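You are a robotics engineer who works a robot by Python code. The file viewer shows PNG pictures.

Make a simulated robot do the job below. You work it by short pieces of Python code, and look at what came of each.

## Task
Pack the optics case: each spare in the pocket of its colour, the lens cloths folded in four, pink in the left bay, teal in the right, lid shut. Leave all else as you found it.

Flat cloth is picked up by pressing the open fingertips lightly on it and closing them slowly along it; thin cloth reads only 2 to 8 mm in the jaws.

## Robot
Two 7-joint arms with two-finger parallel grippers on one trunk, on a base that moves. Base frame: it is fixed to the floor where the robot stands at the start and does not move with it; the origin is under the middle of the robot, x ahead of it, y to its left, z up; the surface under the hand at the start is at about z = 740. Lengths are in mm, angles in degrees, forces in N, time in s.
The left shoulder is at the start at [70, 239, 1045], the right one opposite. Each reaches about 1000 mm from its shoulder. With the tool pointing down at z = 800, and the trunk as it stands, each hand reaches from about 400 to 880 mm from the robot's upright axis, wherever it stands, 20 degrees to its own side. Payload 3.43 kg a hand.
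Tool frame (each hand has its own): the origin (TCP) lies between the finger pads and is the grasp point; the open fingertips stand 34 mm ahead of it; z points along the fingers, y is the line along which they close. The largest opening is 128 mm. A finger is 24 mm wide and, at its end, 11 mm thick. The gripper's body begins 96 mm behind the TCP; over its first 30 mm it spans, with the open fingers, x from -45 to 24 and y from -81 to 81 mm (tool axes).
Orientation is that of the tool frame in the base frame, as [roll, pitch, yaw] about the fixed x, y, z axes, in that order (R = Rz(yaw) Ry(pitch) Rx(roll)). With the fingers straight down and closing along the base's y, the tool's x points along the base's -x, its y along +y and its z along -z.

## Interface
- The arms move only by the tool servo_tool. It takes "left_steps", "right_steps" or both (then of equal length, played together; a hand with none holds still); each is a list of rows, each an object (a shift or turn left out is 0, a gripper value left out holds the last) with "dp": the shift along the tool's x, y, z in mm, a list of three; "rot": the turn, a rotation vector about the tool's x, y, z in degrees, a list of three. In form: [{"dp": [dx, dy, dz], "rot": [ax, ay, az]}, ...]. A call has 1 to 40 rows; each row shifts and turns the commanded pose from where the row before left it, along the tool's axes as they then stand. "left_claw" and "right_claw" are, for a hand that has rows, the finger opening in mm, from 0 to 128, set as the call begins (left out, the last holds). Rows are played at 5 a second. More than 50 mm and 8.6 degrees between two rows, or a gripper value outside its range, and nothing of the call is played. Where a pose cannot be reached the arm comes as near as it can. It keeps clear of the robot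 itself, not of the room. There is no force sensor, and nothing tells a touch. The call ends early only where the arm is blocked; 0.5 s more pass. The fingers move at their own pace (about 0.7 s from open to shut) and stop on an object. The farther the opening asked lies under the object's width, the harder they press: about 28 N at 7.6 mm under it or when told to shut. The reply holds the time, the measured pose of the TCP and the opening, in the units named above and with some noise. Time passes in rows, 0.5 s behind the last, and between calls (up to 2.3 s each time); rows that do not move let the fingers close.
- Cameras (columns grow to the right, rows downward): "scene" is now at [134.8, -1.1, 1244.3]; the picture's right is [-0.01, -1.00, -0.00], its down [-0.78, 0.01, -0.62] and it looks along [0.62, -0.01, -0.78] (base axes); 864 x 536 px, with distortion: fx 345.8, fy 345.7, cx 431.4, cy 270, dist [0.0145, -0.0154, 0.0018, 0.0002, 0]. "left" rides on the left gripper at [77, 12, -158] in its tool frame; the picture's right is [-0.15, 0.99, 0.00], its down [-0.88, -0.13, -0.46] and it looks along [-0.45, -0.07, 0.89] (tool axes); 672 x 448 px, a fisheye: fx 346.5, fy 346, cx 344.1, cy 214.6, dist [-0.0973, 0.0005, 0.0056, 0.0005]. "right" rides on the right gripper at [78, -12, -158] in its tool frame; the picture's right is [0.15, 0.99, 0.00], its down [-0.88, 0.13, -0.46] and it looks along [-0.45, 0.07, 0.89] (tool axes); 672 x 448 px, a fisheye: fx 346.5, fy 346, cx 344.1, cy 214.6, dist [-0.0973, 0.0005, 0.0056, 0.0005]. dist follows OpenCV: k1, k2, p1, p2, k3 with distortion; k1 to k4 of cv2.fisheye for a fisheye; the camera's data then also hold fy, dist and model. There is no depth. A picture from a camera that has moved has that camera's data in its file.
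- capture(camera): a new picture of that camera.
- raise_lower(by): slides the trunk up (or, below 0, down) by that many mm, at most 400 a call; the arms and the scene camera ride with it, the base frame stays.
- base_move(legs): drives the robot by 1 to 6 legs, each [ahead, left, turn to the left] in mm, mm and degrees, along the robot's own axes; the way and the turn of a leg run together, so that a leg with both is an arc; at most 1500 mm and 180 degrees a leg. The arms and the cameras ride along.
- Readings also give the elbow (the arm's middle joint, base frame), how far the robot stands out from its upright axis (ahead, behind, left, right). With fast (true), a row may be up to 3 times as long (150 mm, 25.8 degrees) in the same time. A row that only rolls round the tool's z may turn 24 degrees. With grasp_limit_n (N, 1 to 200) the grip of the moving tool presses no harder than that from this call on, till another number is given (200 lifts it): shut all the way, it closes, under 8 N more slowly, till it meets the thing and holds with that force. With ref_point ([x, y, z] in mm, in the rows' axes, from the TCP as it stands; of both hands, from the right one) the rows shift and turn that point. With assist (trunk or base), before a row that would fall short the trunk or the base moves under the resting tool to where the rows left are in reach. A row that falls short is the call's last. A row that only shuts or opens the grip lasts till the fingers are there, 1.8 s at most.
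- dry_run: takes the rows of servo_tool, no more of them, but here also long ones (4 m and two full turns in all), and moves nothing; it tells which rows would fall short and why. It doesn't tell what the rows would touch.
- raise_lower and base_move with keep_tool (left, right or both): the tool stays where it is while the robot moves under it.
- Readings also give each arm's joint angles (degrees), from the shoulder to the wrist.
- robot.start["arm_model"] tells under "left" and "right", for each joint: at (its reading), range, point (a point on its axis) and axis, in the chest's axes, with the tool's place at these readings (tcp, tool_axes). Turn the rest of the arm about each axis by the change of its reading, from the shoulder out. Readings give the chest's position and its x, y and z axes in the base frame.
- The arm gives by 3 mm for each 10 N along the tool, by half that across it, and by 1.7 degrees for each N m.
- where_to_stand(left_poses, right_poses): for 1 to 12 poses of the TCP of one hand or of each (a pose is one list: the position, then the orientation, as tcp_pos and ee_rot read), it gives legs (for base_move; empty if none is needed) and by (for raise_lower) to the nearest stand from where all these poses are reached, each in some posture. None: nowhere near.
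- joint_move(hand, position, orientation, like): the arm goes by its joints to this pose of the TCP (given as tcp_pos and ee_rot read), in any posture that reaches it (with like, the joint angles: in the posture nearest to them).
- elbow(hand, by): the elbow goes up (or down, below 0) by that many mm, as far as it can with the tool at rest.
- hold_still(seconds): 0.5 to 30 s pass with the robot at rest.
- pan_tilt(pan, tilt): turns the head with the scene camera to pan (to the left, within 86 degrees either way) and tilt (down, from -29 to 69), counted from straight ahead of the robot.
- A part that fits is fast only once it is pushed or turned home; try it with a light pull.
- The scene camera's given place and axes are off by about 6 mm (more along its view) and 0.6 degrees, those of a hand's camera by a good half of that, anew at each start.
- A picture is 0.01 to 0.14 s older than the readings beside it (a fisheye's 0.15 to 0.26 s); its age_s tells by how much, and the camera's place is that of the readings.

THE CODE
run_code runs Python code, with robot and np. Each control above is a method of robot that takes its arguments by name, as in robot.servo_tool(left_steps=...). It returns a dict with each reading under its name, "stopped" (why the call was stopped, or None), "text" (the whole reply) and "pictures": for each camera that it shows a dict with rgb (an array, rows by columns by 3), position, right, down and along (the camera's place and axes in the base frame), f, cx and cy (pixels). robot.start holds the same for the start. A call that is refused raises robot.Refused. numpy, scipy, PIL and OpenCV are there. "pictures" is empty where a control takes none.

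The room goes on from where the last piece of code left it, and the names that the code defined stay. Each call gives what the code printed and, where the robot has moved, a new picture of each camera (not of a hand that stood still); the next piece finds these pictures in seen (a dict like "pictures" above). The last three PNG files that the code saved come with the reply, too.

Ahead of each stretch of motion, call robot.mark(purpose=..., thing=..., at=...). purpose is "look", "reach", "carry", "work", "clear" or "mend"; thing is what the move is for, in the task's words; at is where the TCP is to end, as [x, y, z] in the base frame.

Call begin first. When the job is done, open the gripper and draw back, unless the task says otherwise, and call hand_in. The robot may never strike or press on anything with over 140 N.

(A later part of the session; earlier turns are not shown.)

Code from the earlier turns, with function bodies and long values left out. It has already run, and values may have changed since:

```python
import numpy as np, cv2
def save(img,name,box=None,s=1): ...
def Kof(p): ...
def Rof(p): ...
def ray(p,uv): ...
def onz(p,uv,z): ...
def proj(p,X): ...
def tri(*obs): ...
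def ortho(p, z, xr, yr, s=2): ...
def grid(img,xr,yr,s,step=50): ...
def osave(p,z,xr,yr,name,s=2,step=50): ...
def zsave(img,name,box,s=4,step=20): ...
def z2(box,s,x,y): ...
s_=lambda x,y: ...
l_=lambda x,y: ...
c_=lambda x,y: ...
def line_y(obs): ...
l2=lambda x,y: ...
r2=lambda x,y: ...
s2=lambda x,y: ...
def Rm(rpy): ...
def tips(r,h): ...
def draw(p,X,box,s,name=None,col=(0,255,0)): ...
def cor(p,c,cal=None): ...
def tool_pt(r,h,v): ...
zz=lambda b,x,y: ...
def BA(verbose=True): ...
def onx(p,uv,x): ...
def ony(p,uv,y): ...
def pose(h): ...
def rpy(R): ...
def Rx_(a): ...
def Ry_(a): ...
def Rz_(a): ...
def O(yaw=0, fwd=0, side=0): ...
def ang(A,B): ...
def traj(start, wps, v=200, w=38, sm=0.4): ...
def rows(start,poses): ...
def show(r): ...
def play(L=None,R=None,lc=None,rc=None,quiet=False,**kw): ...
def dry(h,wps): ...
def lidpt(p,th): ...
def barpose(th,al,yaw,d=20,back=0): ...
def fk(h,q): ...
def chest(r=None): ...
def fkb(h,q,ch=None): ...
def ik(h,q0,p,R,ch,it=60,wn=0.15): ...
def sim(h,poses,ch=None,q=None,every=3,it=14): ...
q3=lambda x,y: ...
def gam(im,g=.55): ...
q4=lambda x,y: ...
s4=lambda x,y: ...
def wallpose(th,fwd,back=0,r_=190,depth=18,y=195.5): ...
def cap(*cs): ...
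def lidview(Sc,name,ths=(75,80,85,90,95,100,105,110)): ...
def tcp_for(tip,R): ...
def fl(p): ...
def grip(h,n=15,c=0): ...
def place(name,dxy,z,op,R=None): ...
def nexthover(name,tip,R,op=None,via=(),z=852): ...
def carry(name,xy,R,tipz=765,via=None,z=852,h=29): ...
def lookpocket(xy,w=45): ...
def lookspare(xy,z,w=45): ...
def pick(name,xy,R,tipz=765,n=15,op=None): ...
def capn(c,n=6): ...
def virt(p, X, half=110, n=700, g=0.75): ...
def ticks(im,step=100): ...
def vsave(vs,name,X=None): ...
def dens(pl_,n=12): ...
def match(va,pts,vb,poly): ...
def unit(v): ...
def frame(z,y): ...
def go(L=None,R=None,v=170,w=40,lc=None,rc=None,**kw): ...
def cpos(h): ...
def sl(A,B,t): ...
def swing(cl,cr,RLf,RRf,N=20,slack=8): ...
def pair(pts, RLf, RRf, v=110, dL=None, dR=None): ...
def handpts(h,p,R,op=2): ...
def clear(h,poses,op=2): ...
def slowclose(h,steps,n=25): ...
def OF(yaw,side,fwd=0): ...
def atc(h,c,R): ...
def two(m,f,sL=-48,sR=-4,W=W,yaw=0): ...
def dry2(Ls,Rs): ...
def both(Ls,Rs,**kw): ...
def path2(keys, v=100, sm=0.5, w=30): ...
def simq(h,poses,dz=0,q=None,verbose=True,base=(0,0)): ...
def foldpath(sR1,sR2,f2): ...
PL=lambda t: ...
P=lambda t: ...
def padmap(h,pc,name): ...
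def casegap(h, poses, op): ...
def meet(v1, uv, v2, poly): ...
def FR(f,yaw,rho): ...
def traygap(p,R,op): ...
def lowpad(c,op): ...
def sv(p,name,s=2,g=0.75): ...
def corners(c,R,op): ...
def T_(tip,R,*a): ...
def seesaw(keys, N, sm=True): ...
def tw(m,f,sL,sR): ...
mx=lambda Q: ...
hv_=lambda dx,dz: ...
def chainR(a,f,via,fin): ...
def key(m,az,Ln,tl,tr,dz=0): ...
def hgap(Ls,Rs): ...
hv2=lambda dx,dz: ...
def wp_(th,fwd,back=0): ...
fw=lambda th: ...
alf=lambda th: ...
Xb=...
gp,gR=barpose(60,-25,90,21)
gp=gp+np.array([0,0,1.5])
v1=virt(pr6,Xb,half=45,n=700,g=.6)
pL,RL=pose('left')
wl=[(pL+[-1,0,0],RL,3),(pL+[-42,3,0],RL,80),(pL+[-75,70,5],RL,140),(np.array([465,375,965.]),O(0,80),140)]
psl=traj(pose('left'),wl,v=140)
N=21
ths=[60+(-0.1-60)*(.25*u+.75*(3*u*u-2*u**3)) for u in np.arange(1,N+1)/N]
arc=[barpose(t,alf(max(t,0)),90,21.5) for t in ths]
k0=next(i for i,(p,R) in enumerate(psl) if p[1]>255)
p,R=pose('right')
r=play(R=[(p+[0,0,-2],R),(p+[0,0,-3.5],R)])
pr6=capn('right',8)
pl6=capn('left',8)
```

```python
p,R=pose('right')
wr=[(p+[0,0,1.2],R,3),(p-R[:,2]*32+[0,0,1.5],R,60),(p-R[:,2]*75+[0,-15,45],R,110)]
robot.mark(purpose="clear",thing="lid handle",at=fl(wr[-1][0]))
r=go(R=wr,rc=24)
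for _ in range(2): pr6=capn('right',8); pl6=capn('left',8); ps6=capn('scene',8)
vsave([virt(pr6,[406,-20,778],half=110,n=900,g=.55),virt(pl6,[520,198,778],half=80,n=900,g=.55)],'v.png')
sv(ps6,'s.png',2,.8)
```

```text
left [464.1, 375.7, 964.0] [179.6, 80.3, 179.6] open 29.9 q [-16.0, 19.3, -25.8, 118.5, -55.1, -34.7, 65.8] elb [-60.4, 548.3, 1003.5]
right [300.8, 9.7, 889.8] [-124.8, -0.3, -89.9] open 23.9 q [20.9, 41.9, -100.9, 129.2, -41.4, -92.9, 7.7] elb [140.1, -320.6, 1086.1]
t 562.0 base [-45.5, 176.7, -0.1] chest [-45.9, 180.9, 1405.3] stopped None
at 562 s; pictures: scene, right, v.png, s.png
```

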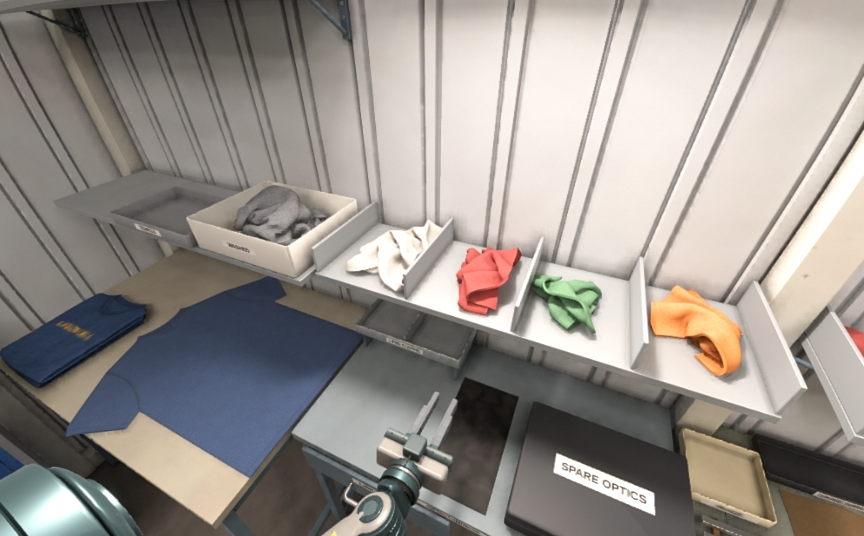

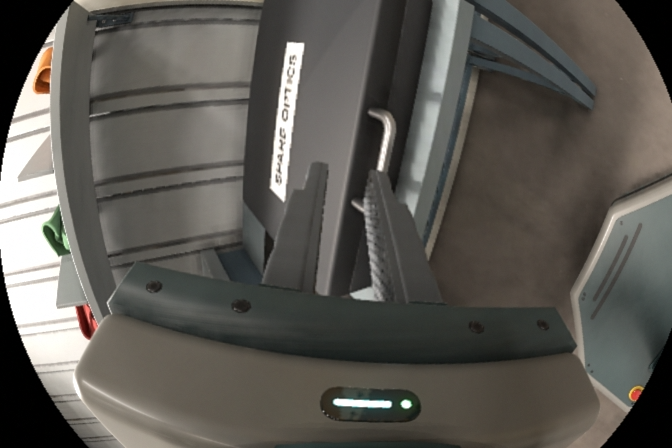

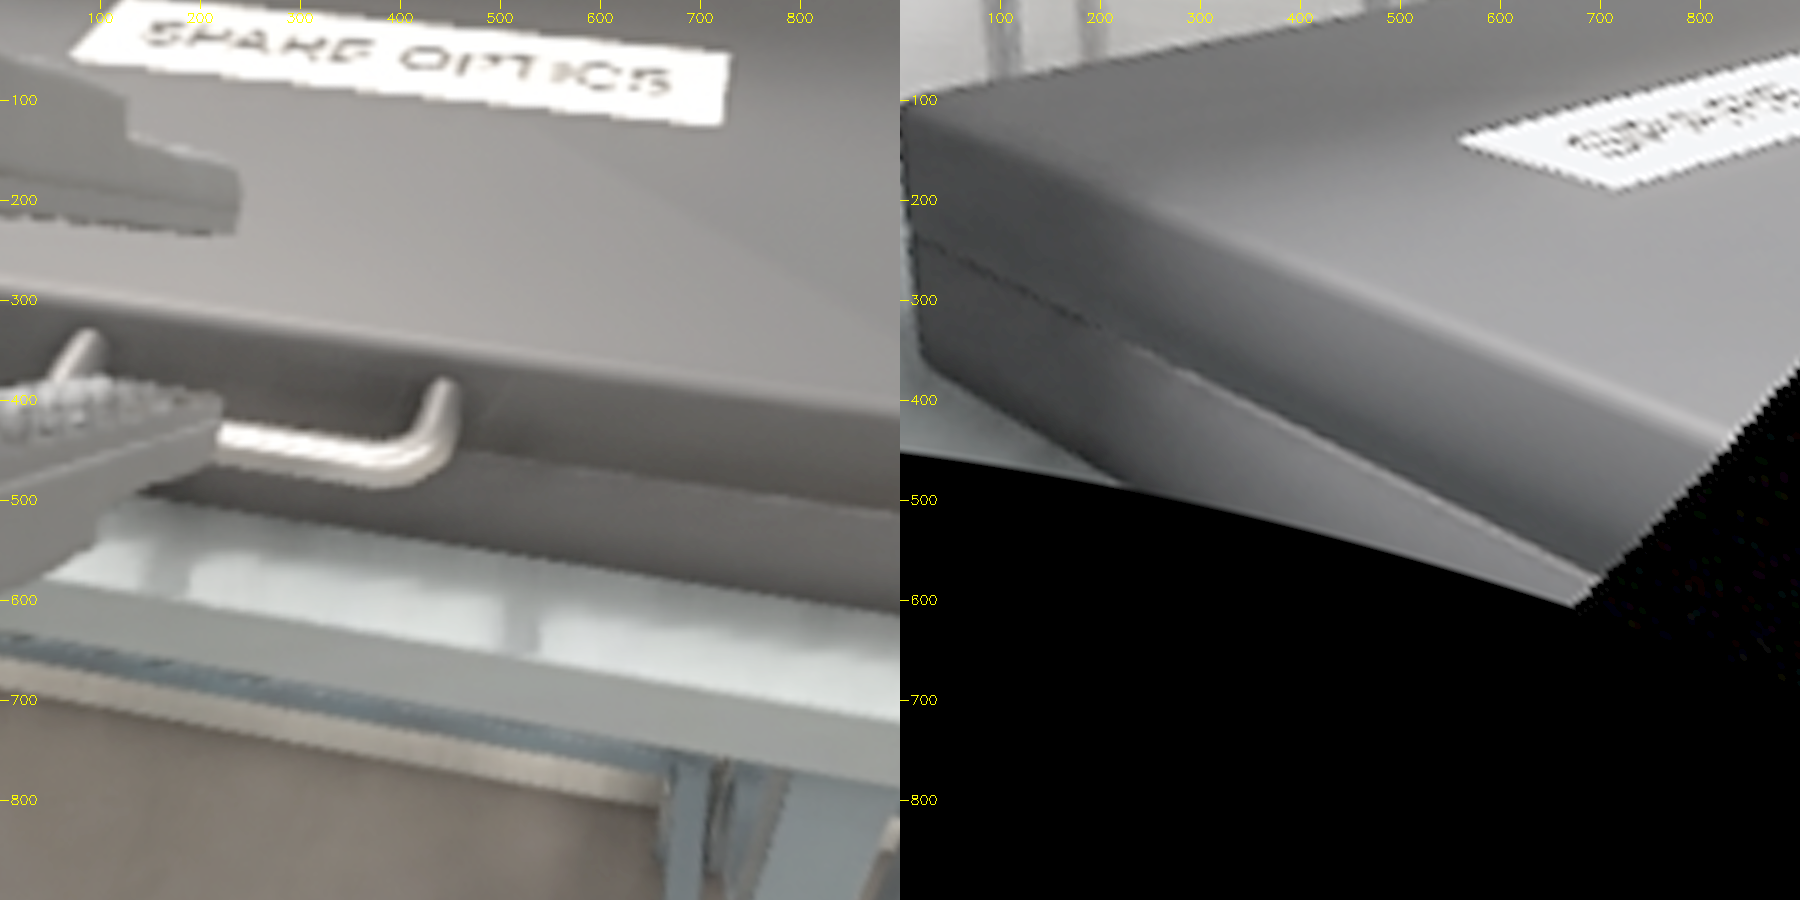

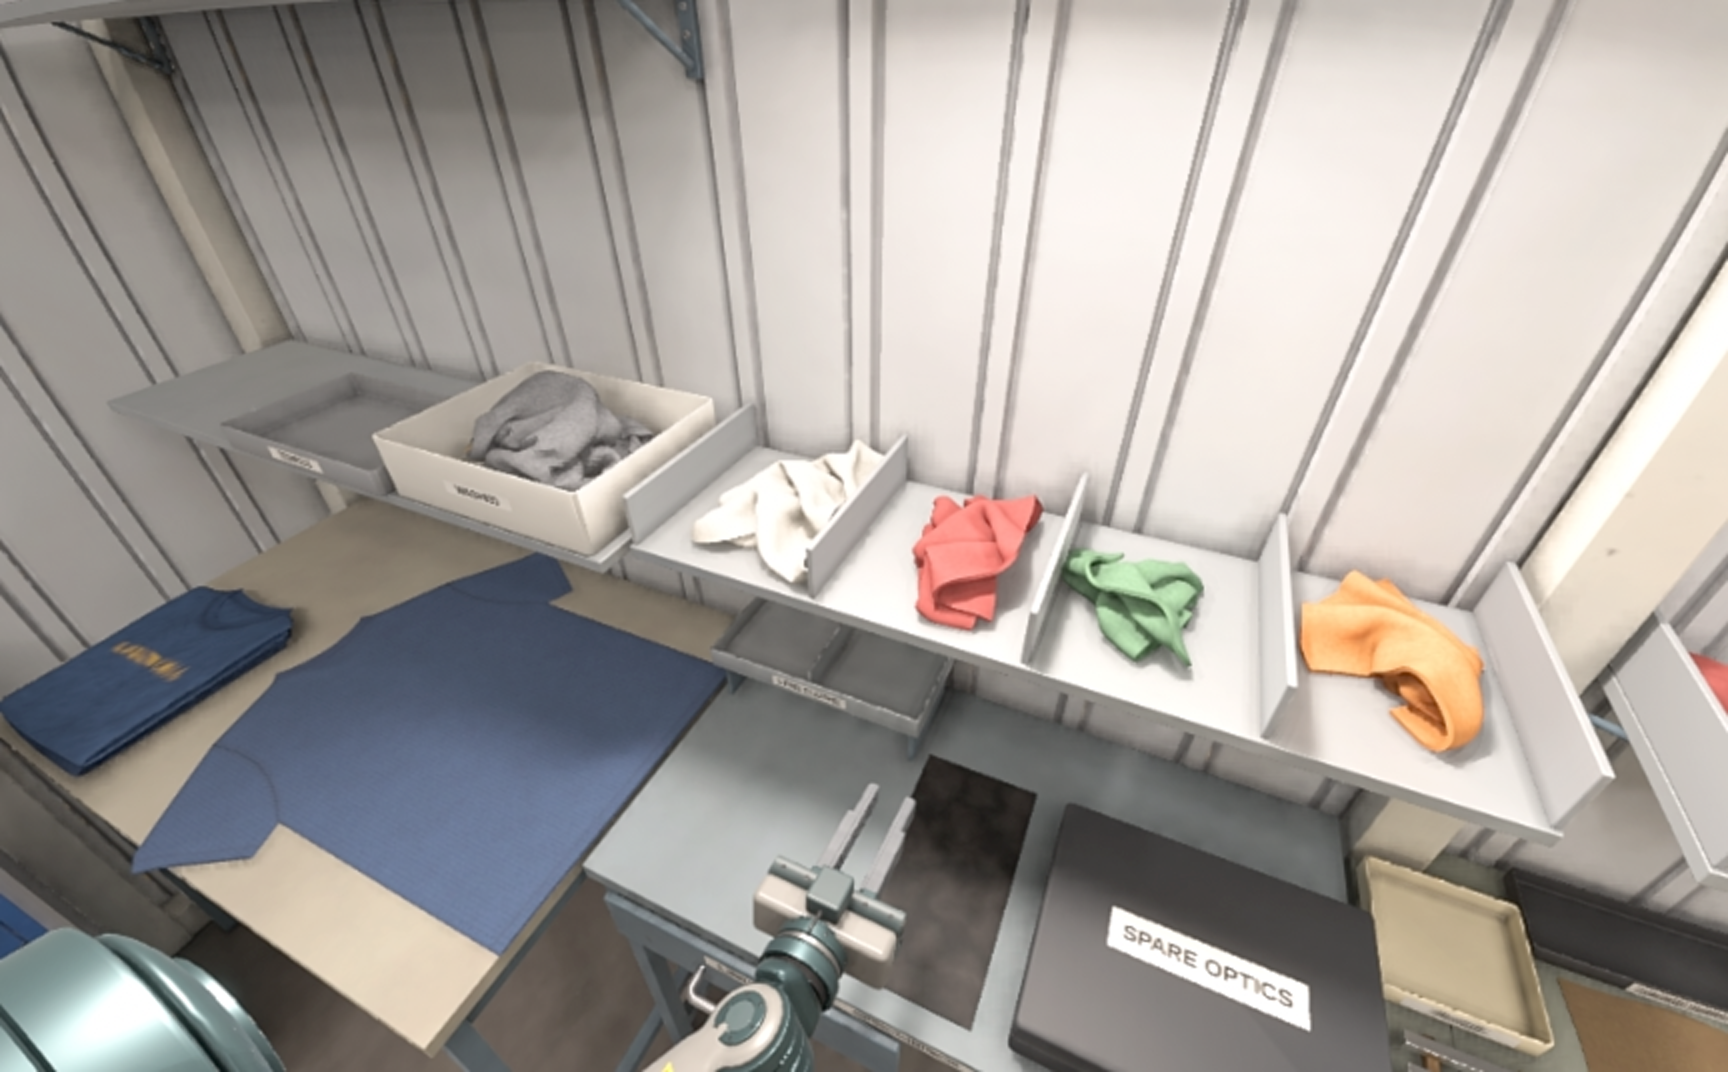

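Request:
hand_in()

```text
Handed in.
```

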